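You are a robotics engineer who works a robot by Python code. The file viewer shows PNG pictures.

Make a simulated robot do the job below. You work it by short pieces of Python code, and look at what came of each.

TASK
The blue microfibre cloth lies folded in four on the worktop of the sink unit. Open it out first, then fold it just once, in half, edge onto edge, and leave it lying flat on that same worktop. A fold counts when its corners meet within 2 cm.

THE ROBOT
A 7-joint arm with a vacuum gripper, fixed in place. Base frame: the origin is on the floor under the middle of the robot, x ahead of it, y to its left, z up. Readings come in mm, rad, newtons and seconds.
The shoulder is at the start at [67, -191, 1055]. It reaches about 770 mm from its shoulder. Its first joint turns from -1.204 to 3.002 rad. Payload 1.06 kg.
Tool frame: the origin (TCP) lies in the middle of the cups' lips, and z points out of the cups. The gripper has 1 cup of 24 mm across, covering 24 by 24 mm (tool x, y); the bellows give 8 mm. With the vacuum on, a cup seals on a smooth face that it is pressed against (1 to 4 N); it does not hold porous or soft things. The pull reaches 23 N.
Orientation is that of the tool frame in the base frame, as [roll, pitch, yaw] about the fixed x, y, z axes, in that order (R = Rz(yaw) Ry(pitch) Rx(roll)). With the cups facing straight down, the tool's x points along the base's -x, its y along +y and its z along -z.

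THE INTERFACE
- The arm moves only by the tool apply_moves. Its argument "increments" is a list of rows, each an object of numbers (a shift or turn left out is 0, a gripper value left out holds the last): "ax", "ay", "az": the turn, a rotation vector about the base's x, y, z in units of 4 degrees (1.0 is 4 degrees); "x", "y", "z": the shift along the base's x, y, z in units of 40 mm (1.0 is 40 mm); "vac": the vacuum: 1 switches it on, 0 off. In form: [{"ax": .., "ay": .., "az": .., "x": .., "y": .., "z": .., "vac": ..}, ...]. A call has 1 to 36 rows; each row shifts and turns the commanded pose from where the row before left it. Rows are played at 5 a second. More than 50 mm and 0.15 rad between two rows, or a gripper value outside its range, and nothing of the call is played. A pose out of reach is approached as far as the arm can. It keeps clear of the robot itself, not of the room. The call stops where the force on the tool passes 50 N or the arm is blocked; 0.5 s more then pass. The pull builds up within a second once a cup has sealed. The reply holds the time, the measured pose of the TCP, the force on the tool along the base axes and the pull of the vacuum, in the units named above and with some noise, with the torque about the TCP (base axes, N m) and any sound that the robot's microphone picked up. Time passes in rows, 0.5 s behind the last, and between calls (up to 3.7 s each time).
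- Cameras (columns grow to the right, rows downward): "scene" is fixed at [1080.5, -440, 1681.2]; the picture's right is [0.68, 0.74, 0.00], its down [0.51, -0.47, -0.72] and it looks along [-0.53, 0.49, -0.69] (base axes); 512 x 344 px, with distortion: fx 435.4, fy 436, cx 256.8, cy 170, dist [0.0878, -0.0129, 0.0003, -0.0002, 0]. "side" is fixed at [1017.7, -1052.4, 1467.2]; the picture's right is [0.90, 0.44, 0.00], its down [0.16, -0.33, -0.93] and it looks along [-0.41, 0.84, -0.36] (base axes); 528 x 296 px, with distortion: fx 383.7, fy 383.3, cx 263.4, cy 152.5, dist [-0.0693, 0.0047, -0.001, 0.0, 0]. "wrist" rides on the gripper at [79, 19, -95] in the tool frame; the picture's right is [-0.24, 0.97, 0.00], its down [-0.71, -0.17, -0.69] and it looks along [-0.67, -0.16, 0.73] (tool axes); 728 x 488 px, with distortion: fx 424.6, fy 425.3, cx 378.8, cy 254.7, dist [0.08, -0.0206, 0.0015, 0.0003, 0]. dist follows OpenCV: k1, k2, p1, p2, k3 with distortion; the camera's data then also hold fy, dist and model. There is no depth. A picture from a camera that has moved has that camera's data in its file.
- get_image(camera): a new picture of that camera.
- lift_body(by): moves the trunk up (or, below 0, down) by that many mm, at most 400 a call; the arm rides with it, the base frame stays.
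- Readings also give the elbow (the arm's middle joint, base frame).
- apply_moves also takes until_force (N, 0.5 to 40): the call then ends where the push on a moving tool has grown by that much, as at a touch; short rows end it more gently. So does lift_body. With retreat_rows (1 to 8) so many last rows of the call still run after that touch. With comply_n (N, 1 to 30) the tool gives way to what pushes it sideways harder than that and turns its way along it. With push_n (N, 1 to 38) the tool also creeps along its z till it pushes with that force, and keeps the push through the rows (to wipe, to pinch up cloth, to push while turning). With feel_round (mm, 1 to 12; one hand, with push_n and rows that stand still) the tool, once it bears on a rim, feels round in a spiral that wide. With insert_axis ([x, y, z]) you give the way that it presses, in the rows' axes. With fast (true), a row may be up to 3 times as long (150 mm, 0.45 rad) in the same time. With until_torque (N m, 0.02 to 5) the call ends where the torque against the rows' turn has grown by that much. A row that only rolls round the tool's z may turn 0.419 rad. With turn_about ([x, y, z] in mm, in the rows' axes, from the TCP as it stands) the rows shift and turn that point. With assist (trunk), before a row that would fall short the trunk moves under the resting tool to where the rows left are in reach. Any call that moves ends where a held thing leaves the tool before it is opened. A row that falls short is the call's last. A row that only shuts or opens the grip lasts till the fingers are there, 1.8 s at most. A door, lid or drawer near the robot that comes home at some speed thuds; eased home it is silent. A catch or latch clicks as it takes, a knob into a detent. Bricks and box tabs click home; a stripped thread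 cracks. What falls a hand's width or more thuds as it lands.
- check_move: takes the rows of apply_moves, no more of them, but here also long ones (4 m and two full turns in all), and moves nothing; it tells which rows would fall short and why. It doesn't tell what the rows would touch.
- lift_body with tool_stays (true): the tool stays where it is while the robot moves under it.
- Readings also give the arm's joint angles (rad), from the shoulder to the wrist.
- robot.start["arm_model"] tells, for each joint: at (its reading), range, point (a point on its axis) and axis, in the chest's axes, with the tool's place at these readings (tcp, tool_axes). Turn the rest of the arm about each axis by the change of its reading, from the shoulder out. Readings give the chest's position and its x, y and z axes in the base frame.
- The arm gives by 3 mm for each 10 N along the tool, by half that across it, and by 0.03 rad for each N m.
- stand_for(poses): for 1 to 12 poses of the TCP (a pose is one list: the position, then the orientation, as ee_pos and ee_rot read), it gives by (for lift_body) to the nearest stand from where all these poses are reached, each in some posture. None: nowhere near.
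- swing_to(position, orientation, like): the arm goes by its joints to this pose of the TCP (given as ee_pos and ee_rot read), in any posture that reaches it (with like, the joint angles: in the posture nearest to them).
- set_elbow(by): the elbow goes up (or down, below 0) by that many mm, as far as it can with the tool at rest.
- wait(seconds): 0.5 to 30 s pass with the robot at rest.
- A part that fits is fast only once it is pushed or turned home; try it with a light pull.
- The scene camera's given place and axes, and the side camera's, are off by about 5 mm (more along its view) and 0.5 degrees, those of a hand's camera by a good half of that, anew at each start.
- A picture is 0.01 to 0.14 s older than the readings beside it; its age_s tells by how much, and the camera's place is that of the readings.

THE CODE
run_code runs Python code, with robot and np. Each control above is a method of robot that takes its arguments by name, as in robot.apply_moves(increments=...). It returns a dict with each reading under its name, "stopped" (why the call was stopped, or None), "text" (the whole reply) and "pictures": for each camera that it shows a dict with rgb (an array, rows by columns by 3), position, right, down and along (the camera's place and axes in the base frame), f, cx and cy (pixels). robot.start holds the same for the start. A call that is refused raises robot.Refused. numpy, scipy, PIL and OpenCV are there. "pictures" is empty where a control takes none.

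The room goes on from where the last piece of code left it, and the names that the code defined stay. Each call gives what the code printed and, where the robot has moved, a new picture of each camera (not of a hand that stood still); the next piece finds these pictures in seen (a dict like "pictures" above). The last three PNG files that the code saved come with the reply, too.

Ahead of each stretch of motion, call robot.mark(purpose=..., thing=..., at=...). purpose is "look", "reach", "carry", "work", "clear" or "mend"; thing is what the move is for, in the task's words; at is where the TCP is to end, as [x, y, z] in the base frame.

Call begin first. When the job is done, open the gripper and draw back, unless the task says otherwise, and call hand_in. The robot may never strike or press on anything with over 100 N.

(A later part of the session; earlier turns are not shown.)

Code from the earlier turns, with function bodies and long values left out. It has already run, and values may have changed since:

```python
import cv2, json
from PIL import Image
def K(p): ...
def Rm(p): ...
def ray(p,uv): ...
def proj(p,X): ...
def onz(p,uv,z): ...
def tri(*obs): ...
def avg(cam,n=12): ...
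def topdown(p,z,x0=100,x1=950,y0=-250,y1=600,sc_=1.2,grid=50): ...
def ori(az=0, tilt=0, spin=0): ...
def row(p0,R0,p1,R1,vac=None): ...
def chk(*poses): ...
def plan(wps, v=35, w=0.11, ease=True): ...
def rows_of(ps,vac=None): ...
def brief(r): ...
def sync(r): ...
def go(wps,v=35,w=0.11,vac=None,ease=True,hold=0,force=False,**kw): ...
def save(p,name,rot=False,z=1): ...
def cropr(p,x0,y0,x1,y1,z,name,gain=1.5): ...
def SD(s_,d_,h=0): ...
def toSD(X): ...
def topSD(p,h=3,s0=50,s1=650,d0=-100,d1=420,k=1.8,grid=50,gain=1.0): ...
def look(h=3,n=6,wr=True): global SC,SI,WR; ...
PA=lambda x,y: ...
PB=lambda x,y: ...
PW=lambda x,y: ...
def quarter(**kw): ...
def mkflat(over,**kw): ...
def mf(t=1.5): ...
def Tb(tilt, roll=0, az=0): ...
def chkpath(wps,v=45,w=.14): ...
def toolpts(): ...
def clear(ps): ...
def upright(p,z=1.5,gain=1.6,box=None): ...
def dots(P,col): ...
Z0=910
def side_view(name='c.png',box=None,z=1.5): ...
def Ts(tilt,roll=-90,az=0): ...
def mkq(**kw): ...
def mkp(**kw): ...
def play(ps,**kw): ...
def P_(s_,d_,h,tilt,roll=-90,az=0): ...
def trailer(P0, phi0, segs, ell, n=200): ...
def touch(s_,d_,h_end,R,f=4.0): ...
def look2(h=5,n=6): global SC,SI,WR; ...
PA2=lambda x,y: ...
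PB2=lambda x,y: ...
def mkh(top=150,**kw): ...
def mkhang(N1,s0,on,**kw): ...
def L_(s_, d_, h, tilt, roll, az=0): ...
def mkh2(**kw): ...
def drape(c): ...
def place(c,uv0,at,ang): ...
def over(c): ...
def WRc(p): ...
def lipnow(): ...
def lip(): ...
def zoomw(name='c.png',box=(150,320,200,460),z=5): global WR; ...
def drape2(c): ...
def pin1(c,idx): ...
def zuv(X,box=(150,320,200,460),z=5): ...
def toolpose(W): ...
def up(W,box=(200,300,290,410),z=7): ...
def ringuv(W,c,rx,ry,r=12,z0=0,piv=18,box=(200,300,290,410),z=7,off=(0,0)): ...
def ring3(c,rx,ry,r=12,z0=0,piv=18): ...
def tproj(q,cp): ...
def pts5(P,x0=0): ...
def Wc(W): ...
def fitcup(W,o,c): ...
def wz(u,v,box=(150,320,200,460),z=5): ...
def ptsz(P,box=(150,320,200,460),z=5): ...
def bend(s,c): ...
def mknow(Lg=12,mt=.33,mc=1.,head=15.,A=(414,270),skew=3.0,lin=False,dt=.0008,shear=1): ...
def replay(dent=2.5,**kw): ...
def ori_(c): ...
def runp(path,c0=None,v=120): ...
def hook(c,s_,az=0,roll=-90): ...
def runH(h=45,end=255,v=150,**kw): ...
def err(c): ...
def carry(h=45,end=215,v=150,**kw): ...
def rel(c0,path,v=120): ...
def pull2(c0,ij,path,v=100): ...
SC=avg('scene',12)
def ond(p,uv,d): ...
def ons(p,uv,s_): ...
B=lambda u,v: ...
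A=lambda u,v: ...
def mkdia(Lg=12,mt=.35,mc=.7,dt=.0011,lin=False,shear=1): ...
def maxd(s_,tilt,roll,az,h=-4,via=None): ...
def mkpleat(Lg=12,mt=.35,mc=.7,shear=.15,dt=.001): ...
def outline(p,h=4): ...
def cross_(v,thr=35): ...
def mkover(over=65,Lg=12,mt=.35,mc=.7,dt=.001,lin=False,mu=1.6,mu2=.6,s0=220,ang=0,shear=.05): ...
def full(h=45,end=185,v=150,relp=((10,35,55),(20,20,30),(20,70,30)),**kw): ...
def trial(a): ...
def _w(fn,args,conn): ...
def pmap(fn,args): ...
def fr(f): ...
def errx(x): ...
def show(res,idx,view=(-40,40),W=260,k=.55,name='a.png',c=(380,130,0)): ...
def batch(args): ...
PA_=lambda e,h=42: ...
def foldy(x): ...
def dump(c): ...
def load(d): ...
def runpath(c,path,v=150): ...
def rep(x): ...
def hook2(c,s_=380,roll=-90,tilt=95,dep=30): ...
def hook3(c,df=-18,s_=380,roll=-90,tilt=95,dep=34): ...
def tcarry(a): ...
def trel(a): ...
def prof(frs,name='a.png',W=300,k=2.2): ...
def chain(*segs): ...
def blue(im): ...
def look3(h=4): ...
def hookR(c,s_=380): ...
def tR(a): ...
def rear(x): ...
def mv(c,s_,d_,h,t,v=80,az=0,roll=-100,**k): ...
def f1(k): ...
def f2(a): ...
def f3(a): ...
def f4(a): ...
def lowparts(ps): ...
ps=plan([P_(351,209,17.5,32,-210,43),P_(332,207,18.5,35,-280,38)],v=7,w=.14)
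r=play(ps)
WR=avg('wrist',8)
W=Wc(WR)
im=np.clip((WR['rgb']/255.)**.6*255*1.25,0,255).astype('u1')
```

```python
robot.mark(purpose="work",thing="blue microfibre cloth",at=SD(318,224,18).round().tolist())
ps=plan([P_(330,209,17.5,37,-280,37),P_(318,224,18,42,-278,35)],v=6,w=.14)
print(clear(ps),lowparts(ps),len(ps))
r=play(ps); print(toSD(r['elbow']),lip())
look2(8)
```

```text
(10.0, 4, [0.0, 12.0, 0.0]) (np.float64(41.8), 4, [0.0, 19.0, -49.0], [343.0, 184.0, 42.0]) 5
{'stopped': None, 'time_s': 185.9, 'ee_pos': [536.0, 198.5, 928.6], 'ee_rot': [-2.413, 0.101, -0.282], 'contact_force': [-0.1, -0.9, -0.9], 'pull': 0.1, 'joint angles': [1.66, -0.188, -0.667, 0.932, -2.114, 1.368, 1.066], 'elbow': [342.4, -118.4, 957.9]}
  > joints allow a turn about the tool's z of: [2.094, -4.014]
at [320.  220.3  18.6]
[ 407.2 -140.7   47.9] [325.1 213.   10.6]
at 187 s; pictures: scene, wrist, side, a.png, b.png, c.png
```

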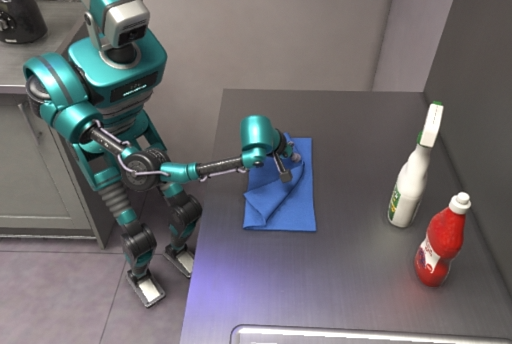

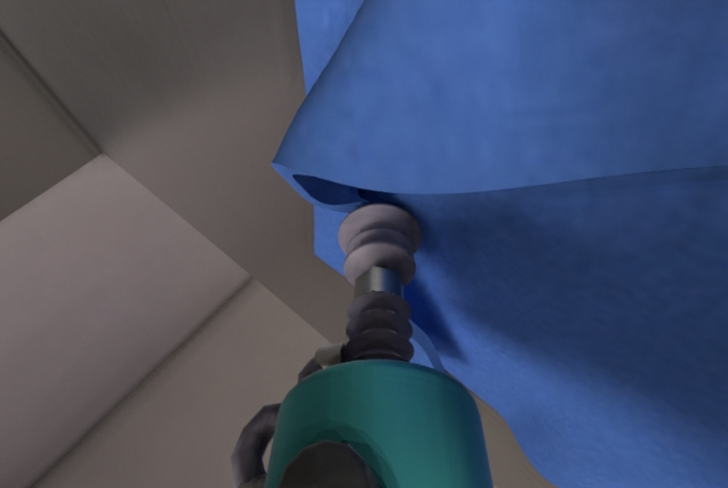

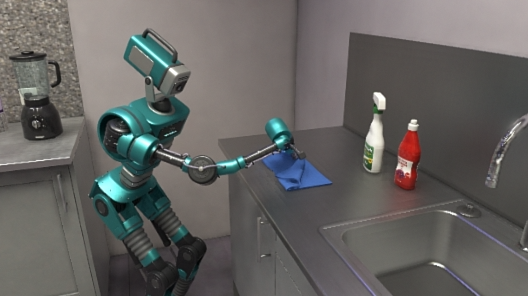

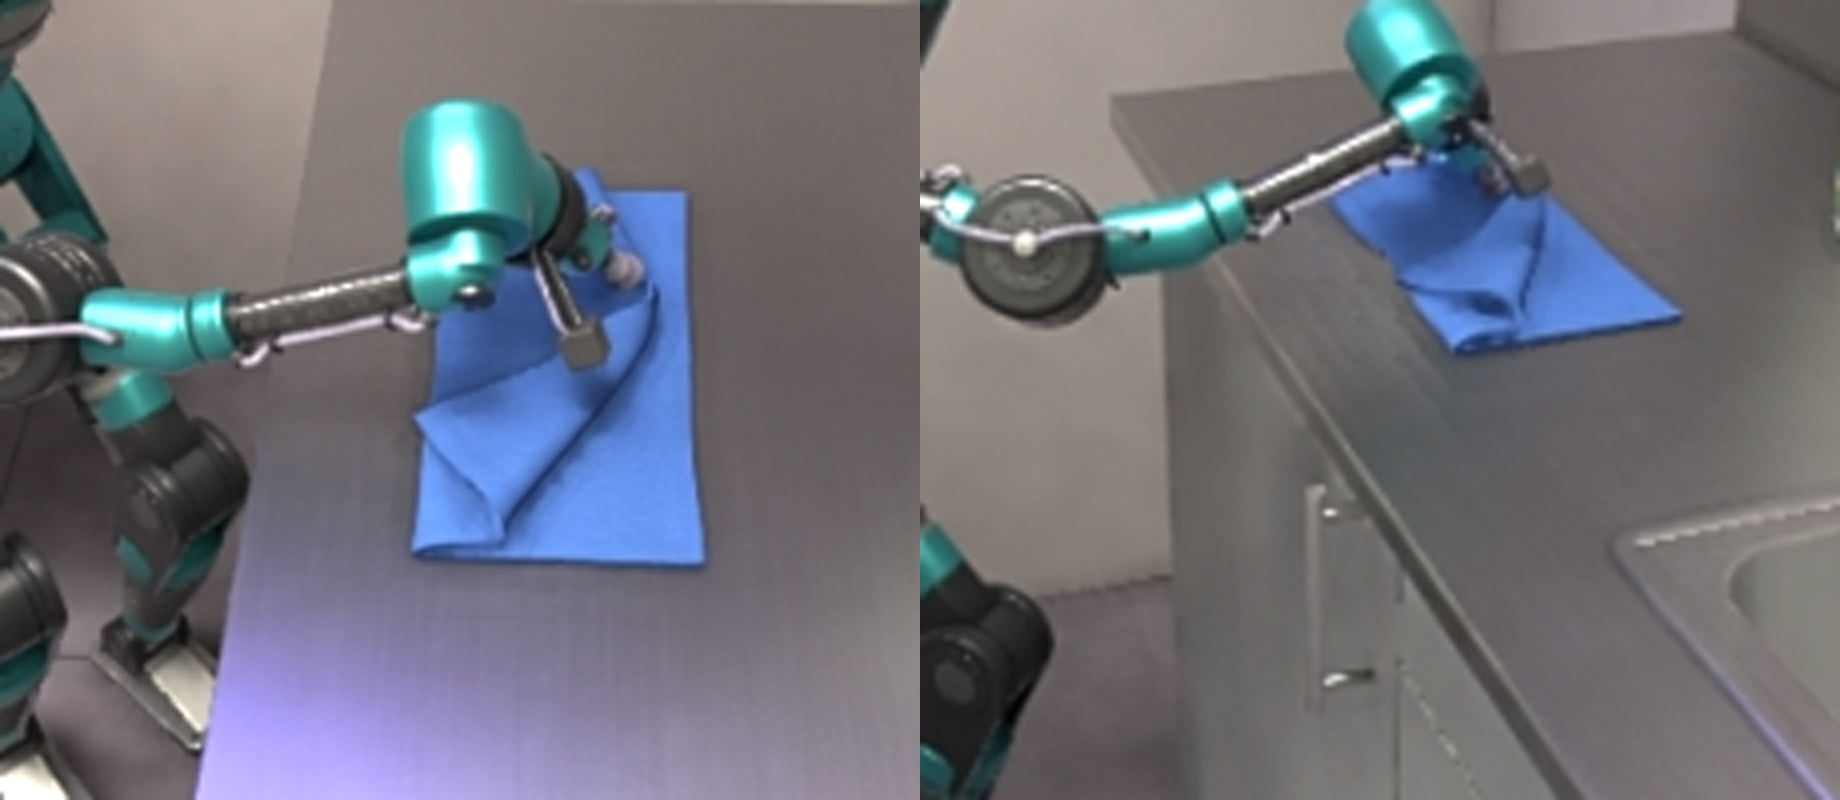

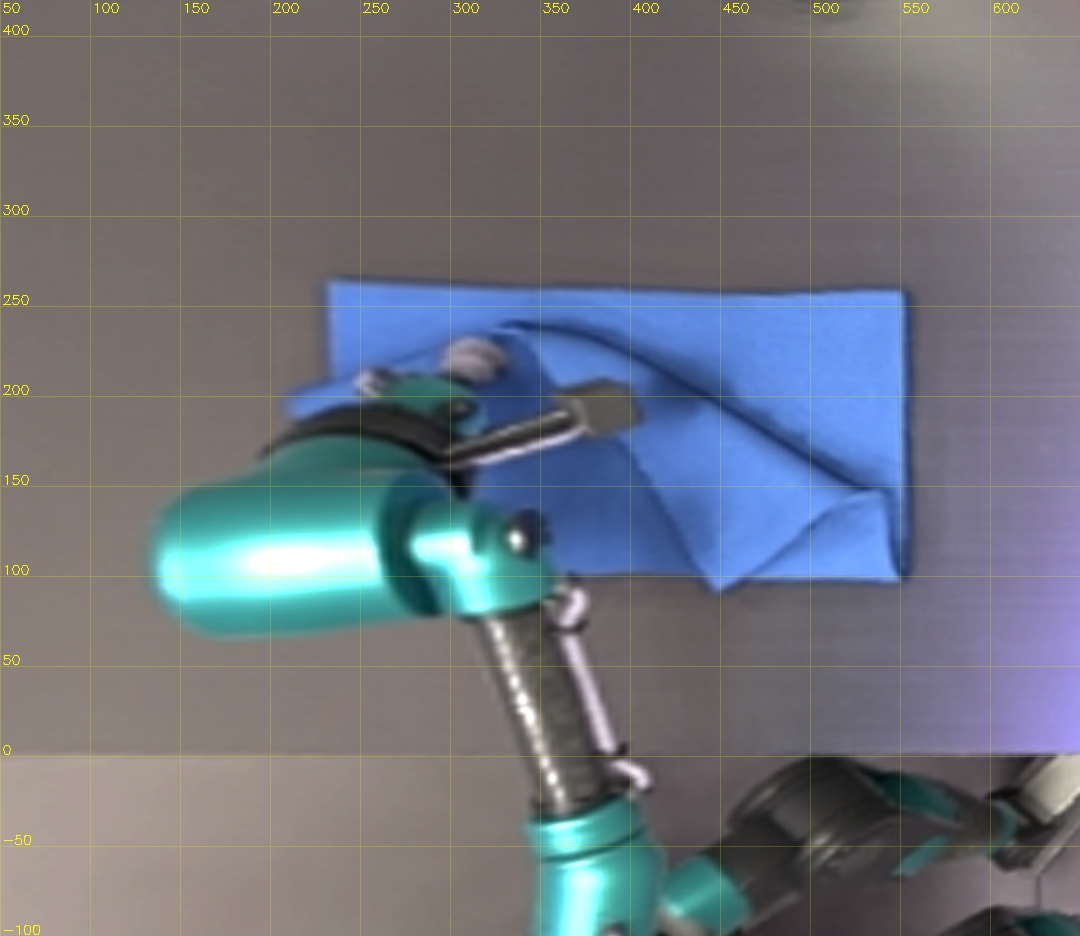

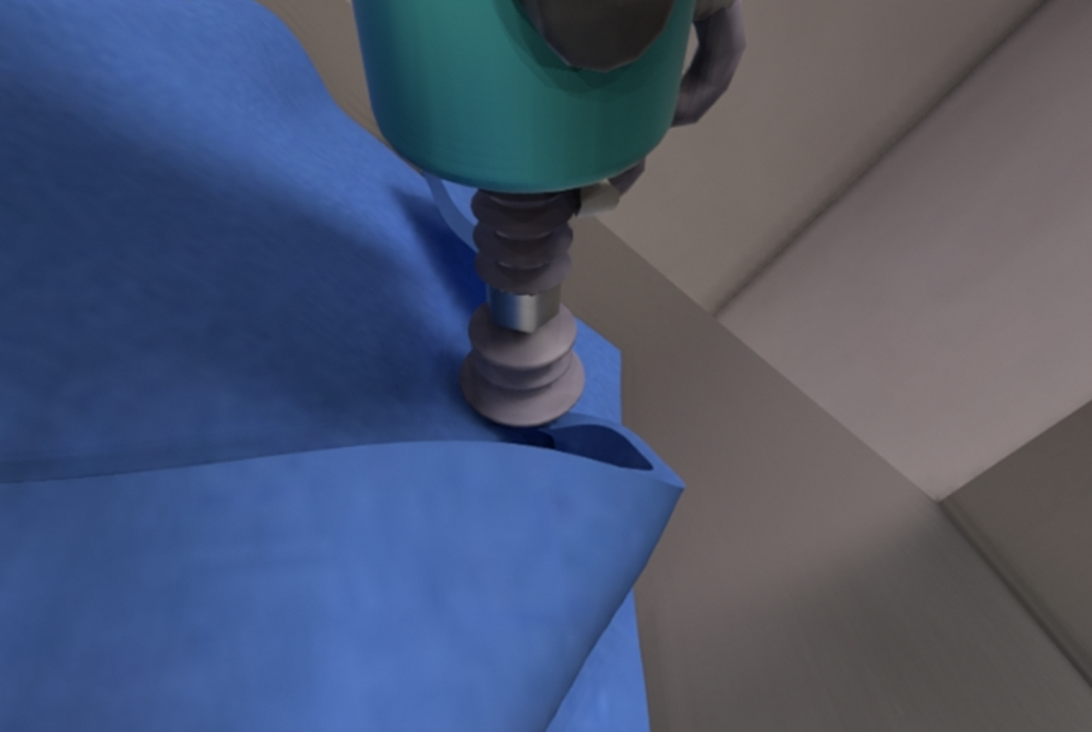

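```python
robot.mark(purpose="work",thing="blue microfibre cloth",at=SD(303,246,52).round().tolist())
ps=plan([P_(312,232,20,45,-277,33),P_(306,241,32,48,-275,30),P_(303,246,52,48,-275,30)],v=6,w=.14)
print(clear(ps),lowparts(ps),len(ps))
r=play(ps); print(toSD(r['elbow']),lip())
look2(8)
```

```text
(10.5, 0, [0.0, 12.0, 0.0]) (np.float64(41.4), 1, [0.0, 19.0, -49.0], [337.0, 190.0, 41.0]) 9
{'stopped': None, 'time_s': 188.7, 'ee_pos': [538.2, 226.6, 962.4], 'ee_rot': [-2.302, 0.067, -0.321], 'contact_force': [-0.4, 0.2, -0.4], 'pull': 0.1, 'joint angles': [1.693, -0.237, -0.649, 0.93, -2.14, 1.269, 1.115], 'elbow': [345.0, -103.4, 968.7]}
  > joints allow a turn about the tool's z of: [1.92, -4.189]
at [301.7 241.7  52.4]
[ 398.4 -128.3   58.7] [305.4 234.6  43.5]
at 189 s; pictures: scene, wrist, side, a.png, b.png, c.png
```

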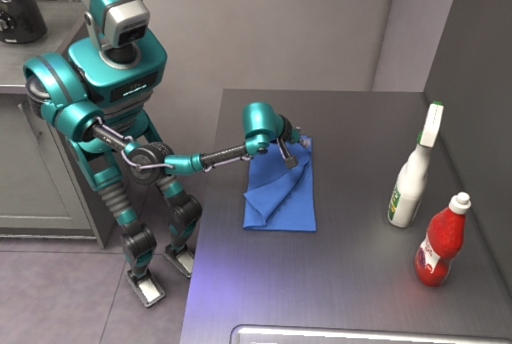

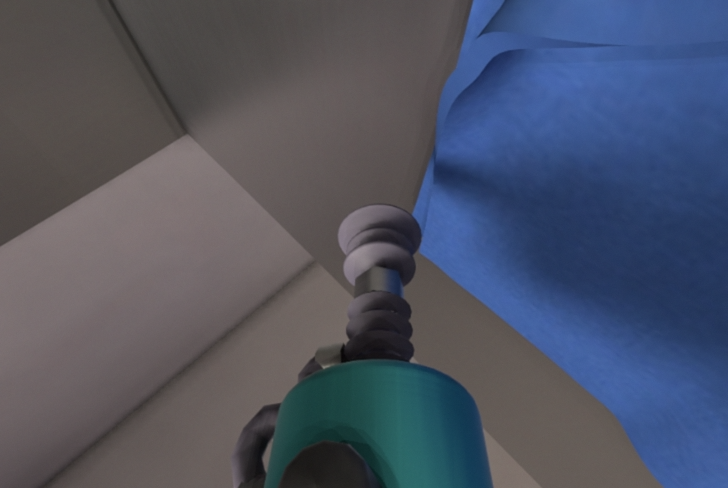

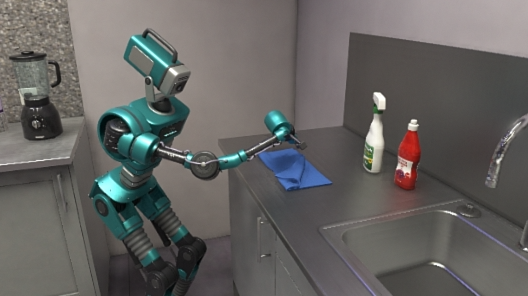

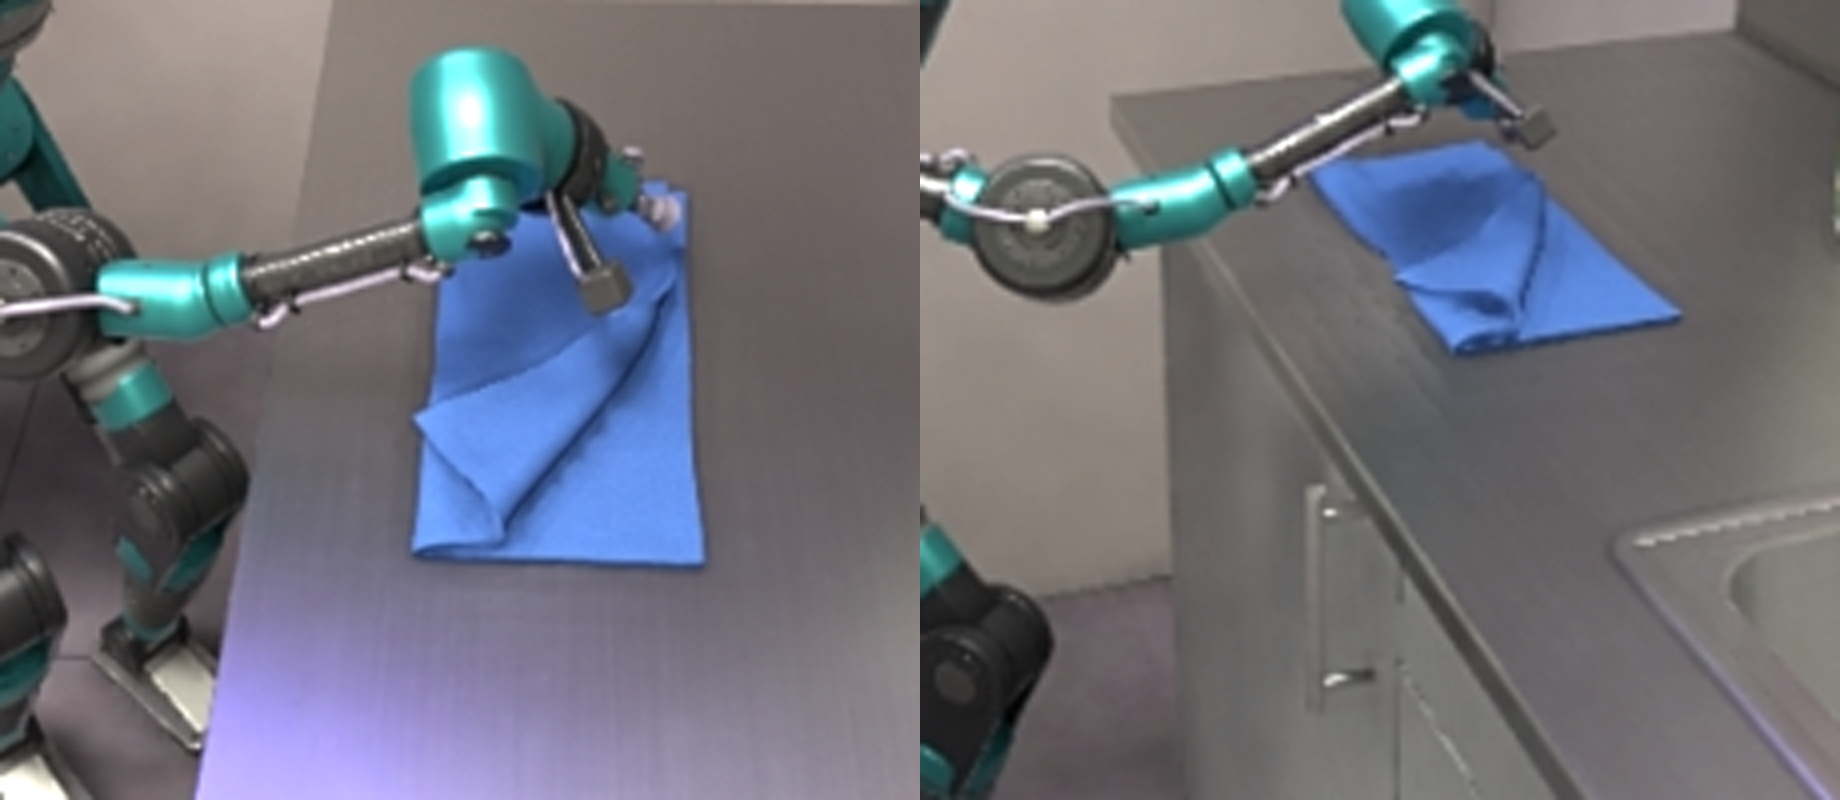

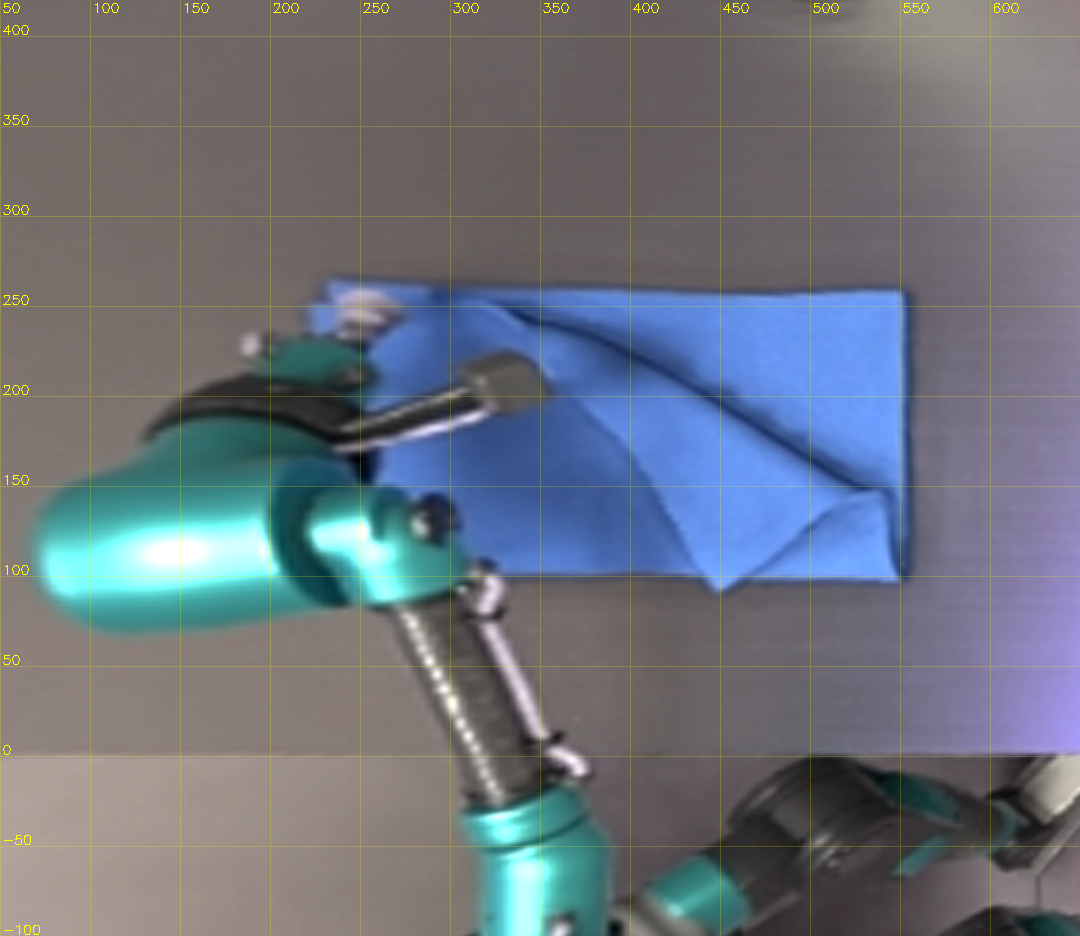

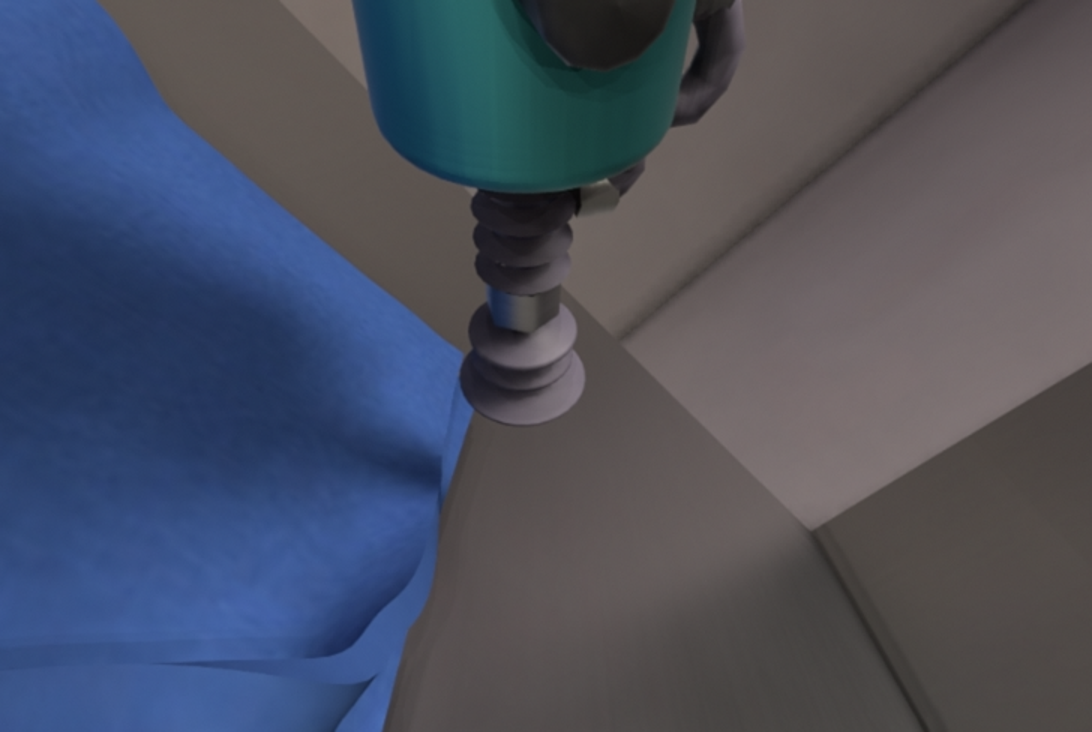

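```python
print([toSD(onz(SC,PA2(415,417),Z0+h)).round(1).tolist() for h in (10,13,16)])
wps=[P_(360,185,62,50,-272,10),P_(420,95,48,56,-270,-22),L_(441,79,14,60,-270,-30)]
ps=plan(wps,v=22,w=.1)
print(clear(ps),lowparts(ps),len(ps))
print(chkpath(wps+[L_(448,91,6,60,-270,-30),L_(480,146,10.5,60,-270,-30),L_(520,215,10.5,55,-270,-30),L_(530,235,40,55,-270,-30)]))
robot.mark(purpose="reach",thing="blue microfibre cloth",at=wps[-1][0].round().tolist())
r=play(ps); print(toSD(r['elbow']),lip())
look2(8)
```

```text
[[450.9, 92.8, 10.0], [453.7, 93.1, 13.0], [456.5, 93.3, 16.0]]
(14.0, 11, [0.0, 12.0, 0.0]) (np.float64(32.0), 11, [72.0, 42.0, -88.0], [458.0, -36.0, 32.0]) 12
every row is in reach
{'stopped': None, 'time_s': 191.6, 'ee_pos': [527.2, 10.6, 935.4], 'ee_rot': [-2.095, 0.003, -1.305], 'contact_force': [-0.9, -0.1, -0.8], 'pull': 0.0, 'joint angles': [1.391, 0.325, -0.738, 2.021, -2.852, 1.517, 2.243], 'elbow': [304.4, -268.7, 888.3]}
  > joints allow a turn about the tool's z of: [0.698, -6.283]
at [446.6  81.2  25.4]
[ 486.6 -273.9  -21.7] [443.4  76.1  15. ]
at 192 s; pictures: scene, wrist, side, a.png, b.png, c.png
```

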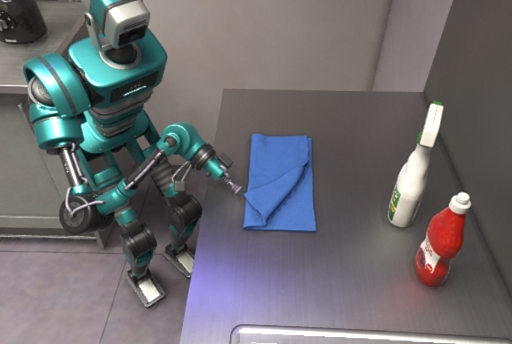

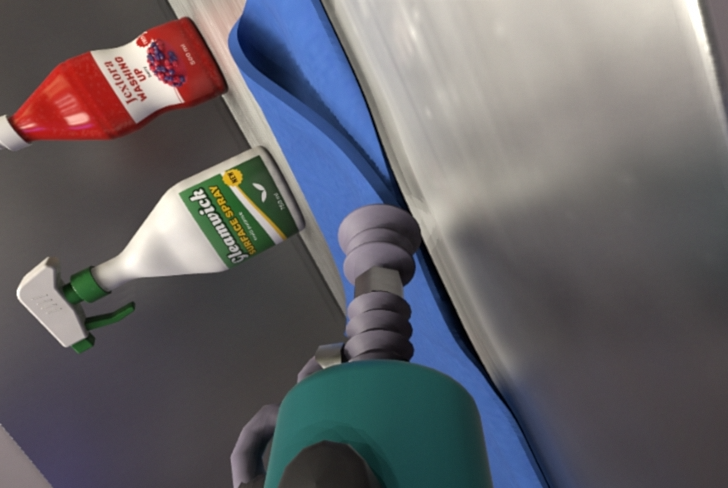

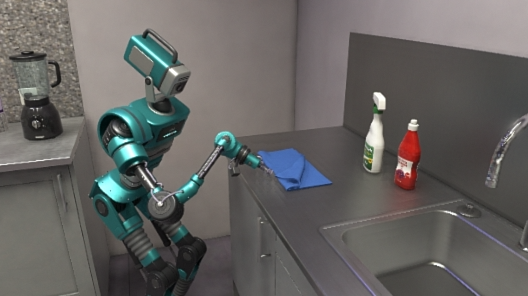

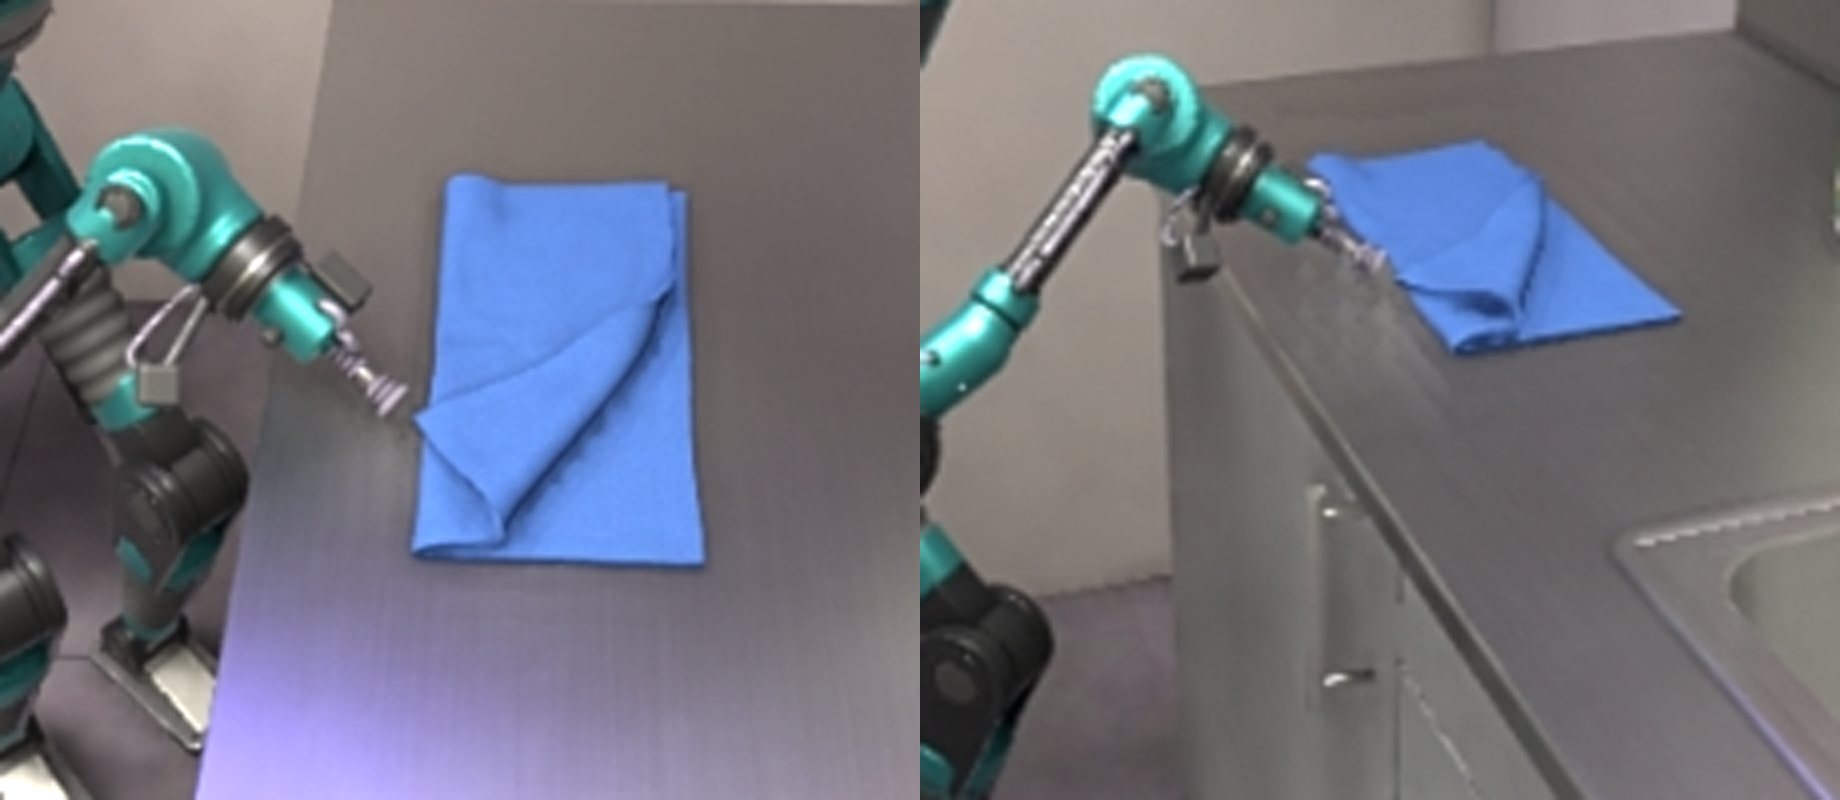

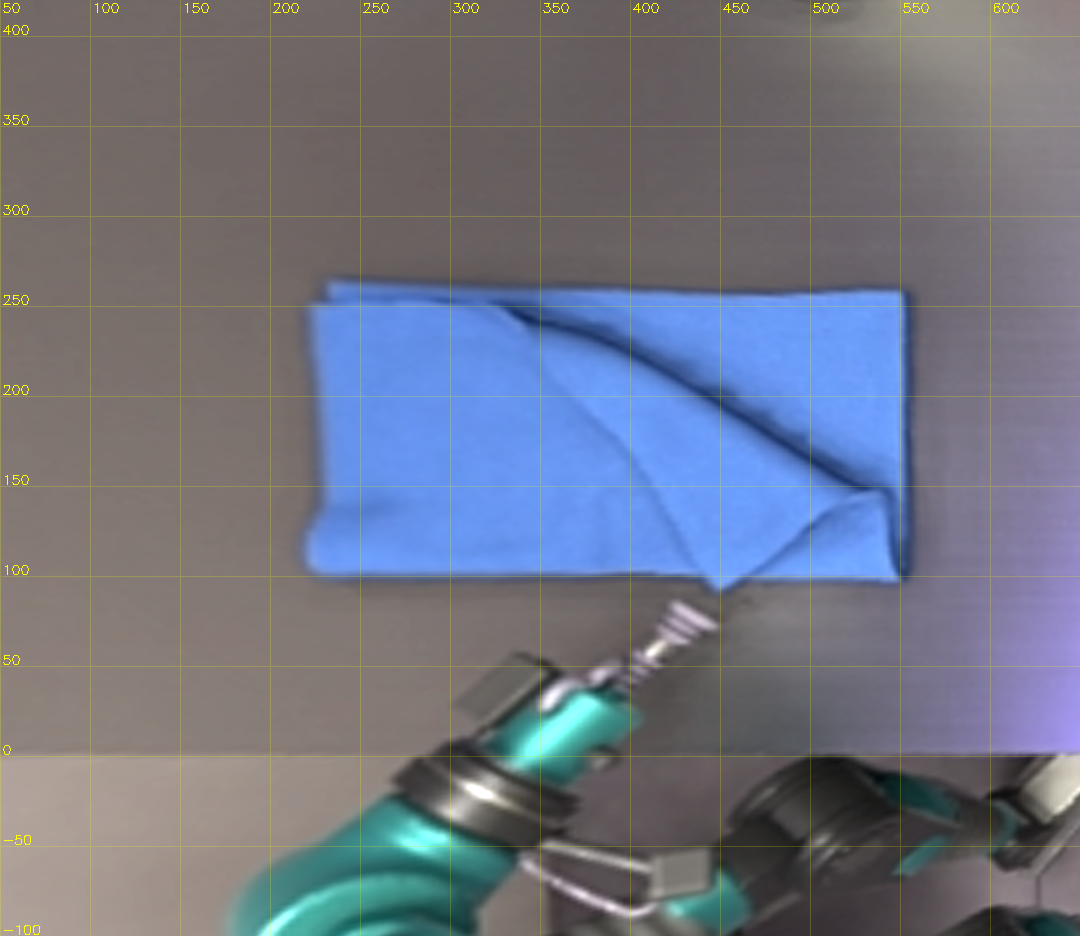

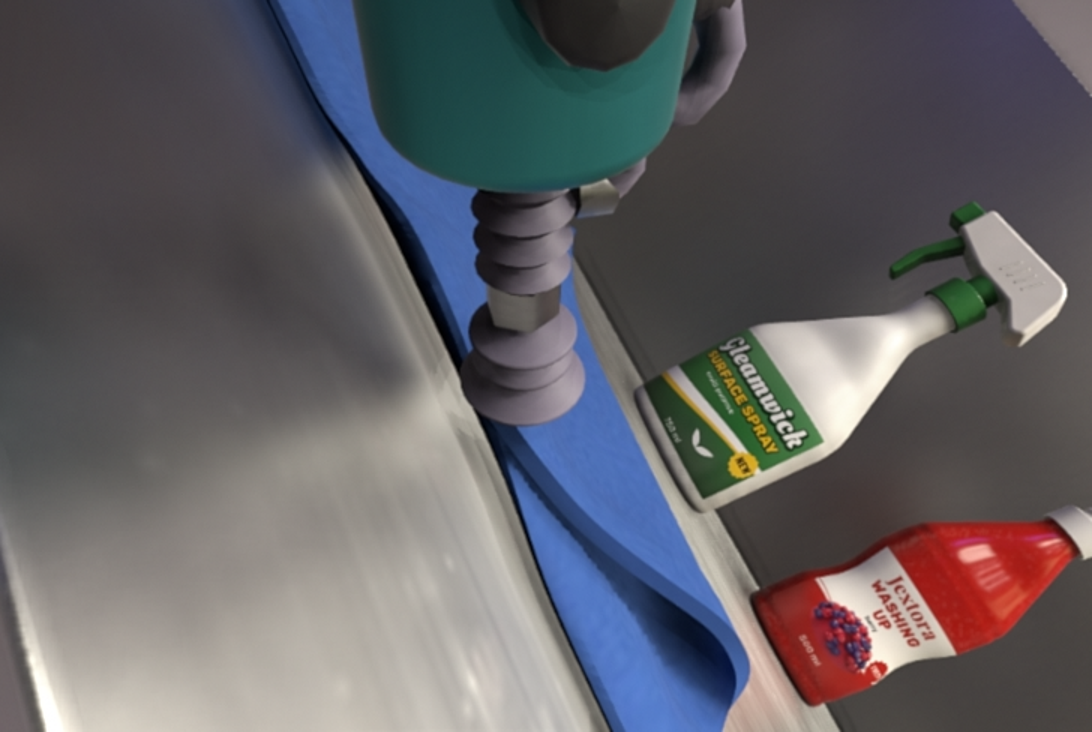

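```python
SC=avg('scene',12);WR=avg('wrist',6);W=Wc(WR)
X=lipnow();z=16;x0,y0=225,178
a=np.clip(SC['rgb'][y0:y0+32,x0:x0+40]*1.4,0,255).astype('u1');a=cv2.resize(a,None,fx=z,fy=z,interpolation=cv2.INTER_LANCZOS4)
for P in X:
    u=np.ravel(proj(SC,P));cv2.circle(a,(int((u[0]-x0+.5)*z),int((u[1]-y0+.5)*z)),2,(255,255,0),-1)
for s_ in (445,450,455):
    u=np.ravel(proj(SC,SD(s_,93,11)));cv2.circle(a,(int((u[0]-x0+.5)*z),int((u[1]-y0+.5)*z)),3,(255,0,0),-1)
b=np.clip((WR['rgb']/255.)**.6*255*1.2,0,255).astype('u1')[140:300,310:470];k=5;b=cv2.resize(b,None,fx=k,fy=k,interpolation=cv2.INTER_CUBIC)
for t in range(0,50,10):
    for h,col in ((8,(255,0,0)),(12,(0,255,0))):
        u=np.ravel(proj(W,SD(449+.85*t,93.5+.52*t,h)));cv2.circle(b,(int((u[0]-310+.5)*k),int((u[1]-140+.5)*k)),3,col,-1)
for s_ in range(410,490,10):
    for h,col in ((0,(255,255,0)),(8,(255,0,255))):
        u=np.ravel(proj(W,SD(s_,101 if h==0 else 104,h)));cv2.circle(b,(int((u[0]-310+.5)*k),int((u[1]-140+.5)*k)),3,col,-1)
Image.fromarray(np.hstack([np.vstack([a,np.zeros((800-a.shape[0],a.shape[1],3),'u1')]),b])).save('a.png')
print('left corners',toSD(onz(SC,PA2(667,182),Z0+8)),toSD(onz(SC,PA2(687,191),Z0+4)))
```

```text
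left corners [222.4 251.9   8. ] [226.7 265.7   4. ]
at 192 s; pictures: a.png
```

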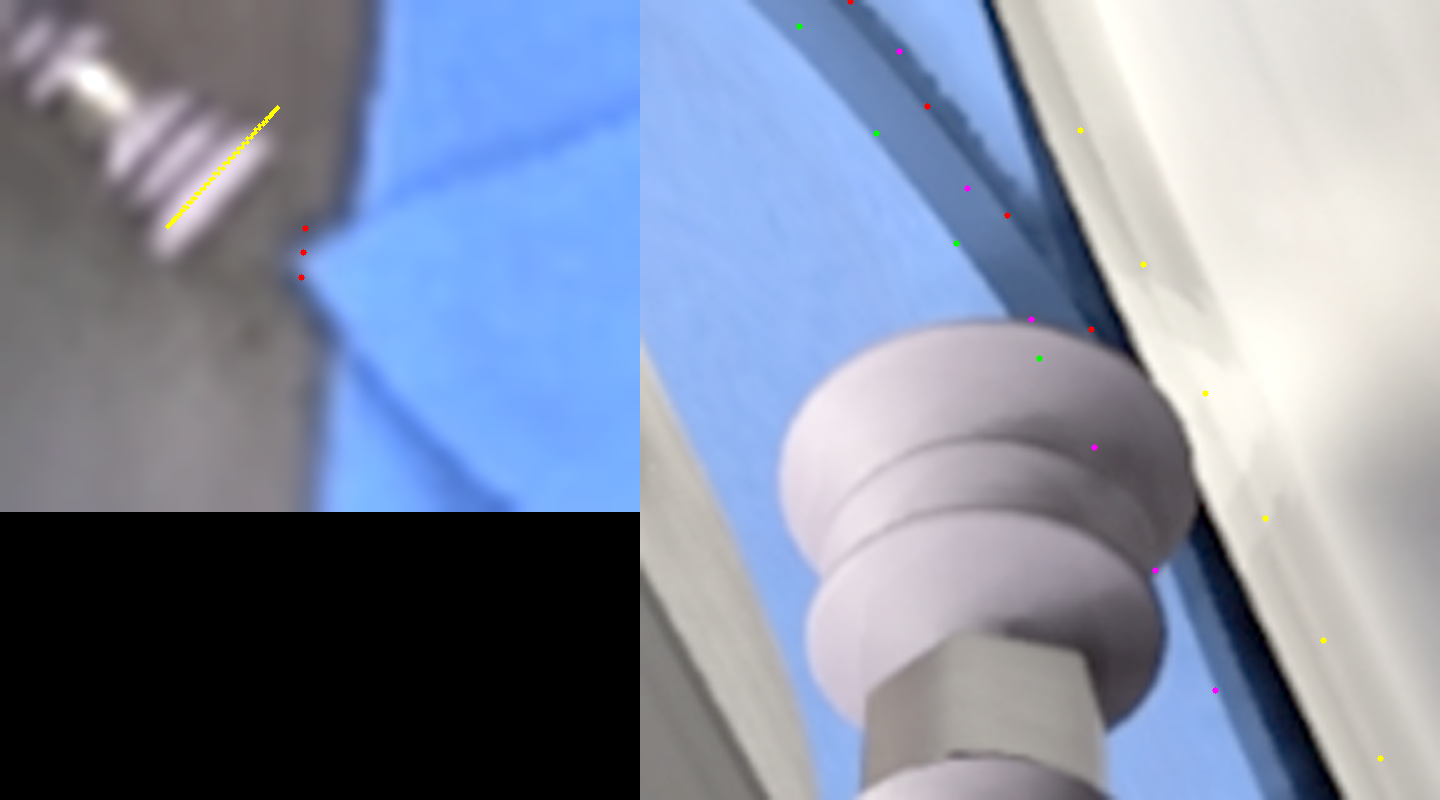

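```python
wps1=[L_(442,89,5,60,-270,-30)]
wps2=[L_(445.5,97,5,60,-270,-30),L_(449,103,9.4,60,-270,-30),L_(459,120,9.8,60,-270,-30)]
ps=chain((wps1,7,.1,False),(wps2,3.2,.1,False))
print(clear(ps),lowparts(ps),len(ps))
robot.mark(purpose="work",thing="blue microfibre cloth",at=wps2[-1][0].round().tolist())
r=play(ps); print(toSD(r['elbow']),lip())
look2(8)
```

```text
(5.0, 1, [0.0, 12.0, 0.0]) (np.float64(23.0), 1, [72.0, 42.0, -88.0], [459.0, -26.0, 23.0]) 14
{'stopped': None, 'time_s': 194.7, 'ee_pos': [568.6, 27.4, 929.6], 'ee_rot': [-2.095, 0.002, -1.305], 'contact_force': [-1.1, -0.7, -1.4], 'pull': 0.0, 'joint angles': [1.454, 0.269, -0.773, 1.819, -2.854, 1.4, 2.222], 'elbow': [320.6, -253.9, 895.4]}
  > joints allow a turn about the tool's z of: [0.698, -6.283]
at [464.  122.3  19.6]
[ 487.6 -251.9  -14.6] [460.8 117.3   9.2]
at 195 s; pictures: scene, wrist, side, a.png, b.png, c.png
```

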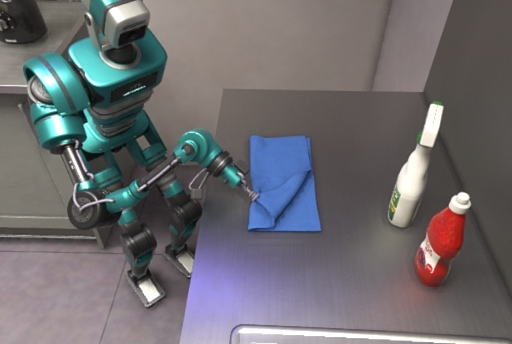

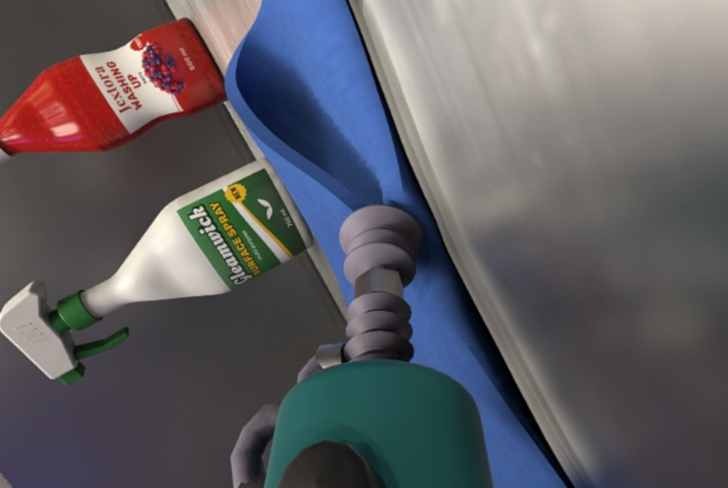

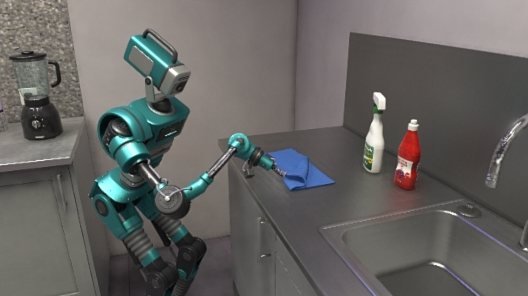

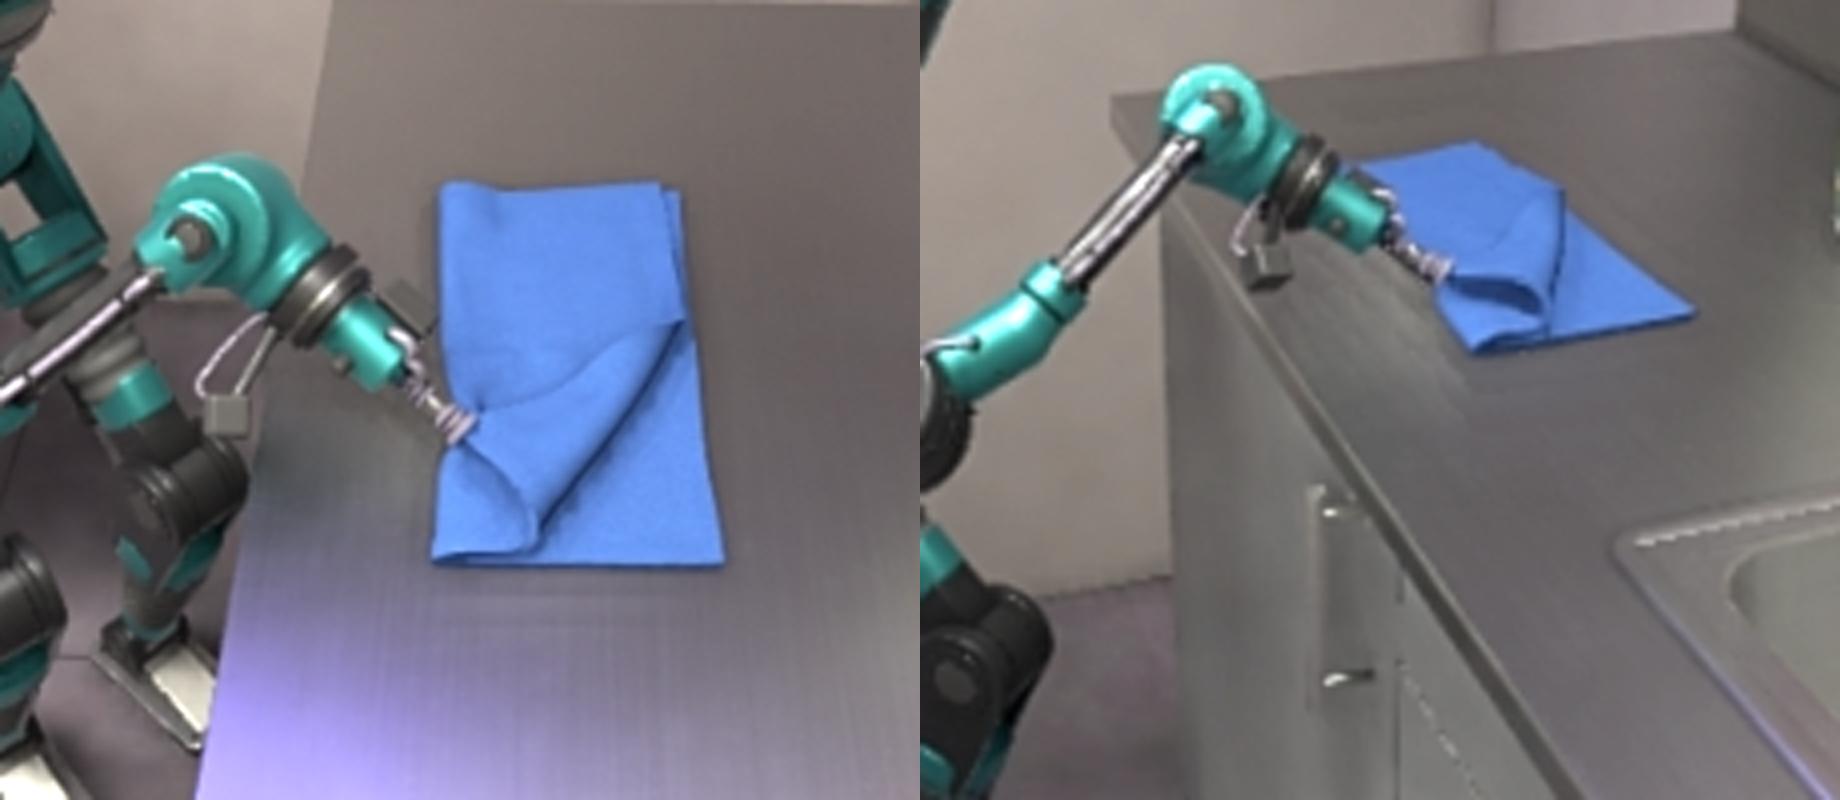

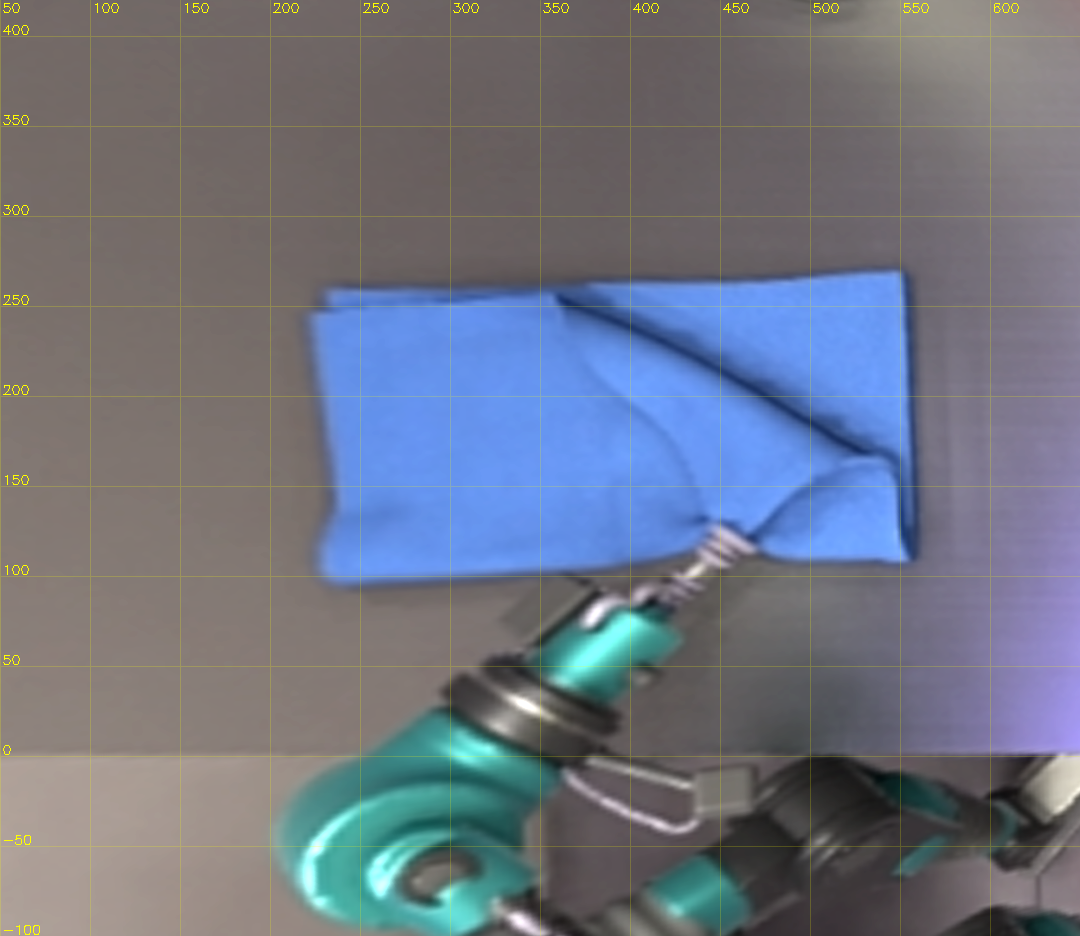

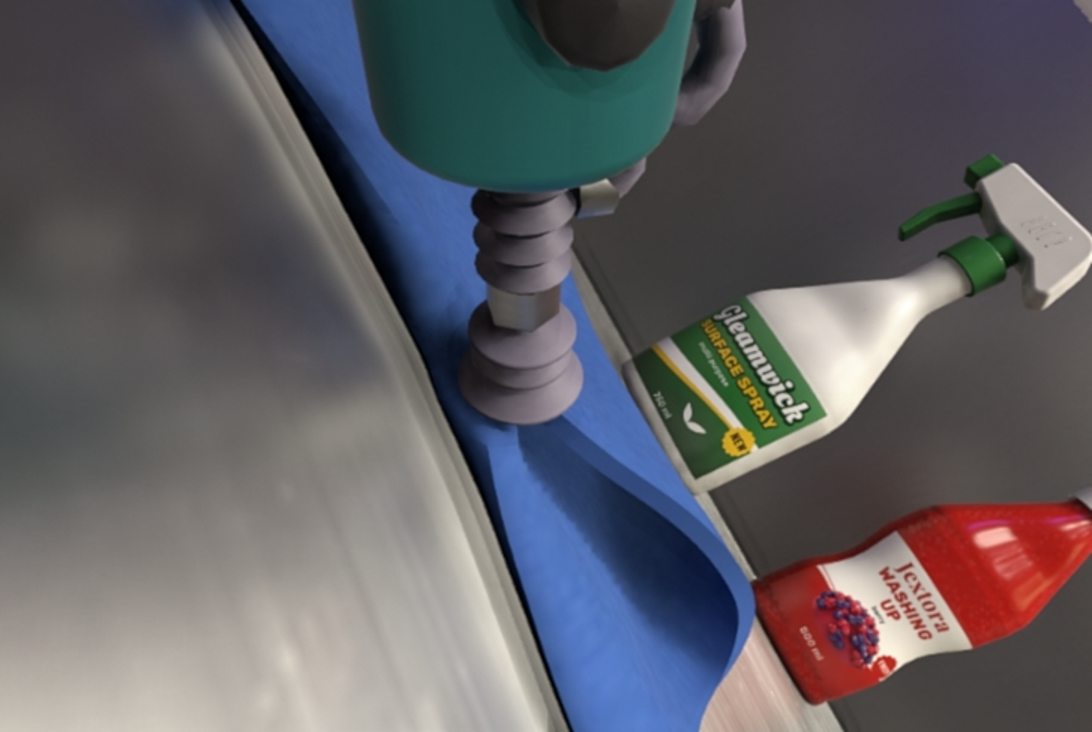

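```python
SC=avg('scene',12);WR=avg('wrist',8);W=Wc(WR);SI=avg('side',12)
b=np.clip((WR['rgb']/255.)**.55*255*1.25,0,255).astype('u1');M=cv2.getRotationMatrix2D((380,235),-118,4.5);M[:,2]+=np.array([700,450])-[380,235]
def ov(b,pts,col):
    for P in pts:
        u=M@np.r_[np.ravel(proj(W,P)),1];cv2.circle(b,(int(u[0]),int(u[1])),3,col,-1)
b=cv2.warpAffine(b,M,(1400,900),flags=cv2.INTER_CUBIC)
ov(b,lipnow()[::2],(255,255,0))
ov(b,[SD(s_,d_,h) for s_,d_ in ((420,110),(440,116),(480,111),(500,109)) for h in (0,4,8,12,16)],(255,0,0))
Image.fromarray(b).save('a.png')
a=np.clip(SC['rgb'][170:240,235:300]*1.4,0,255).astype('u1');a=cv2.resize(a,None,fx=12,fy=12,interpolation=cv2.INTER_LANCZOS4)
c_=np.clip(SI['rgb'][150:198,265:320]*1.4,0,255).astype('u1');c_=cv2.resize(c_,(962,840),interpolation=cv2.INTER_LANCZOS4)
Image.fromarray(np.hstack([a,c_])).save('b.png')
```

```text
at 195 s; pictures: a.png, b.png
```

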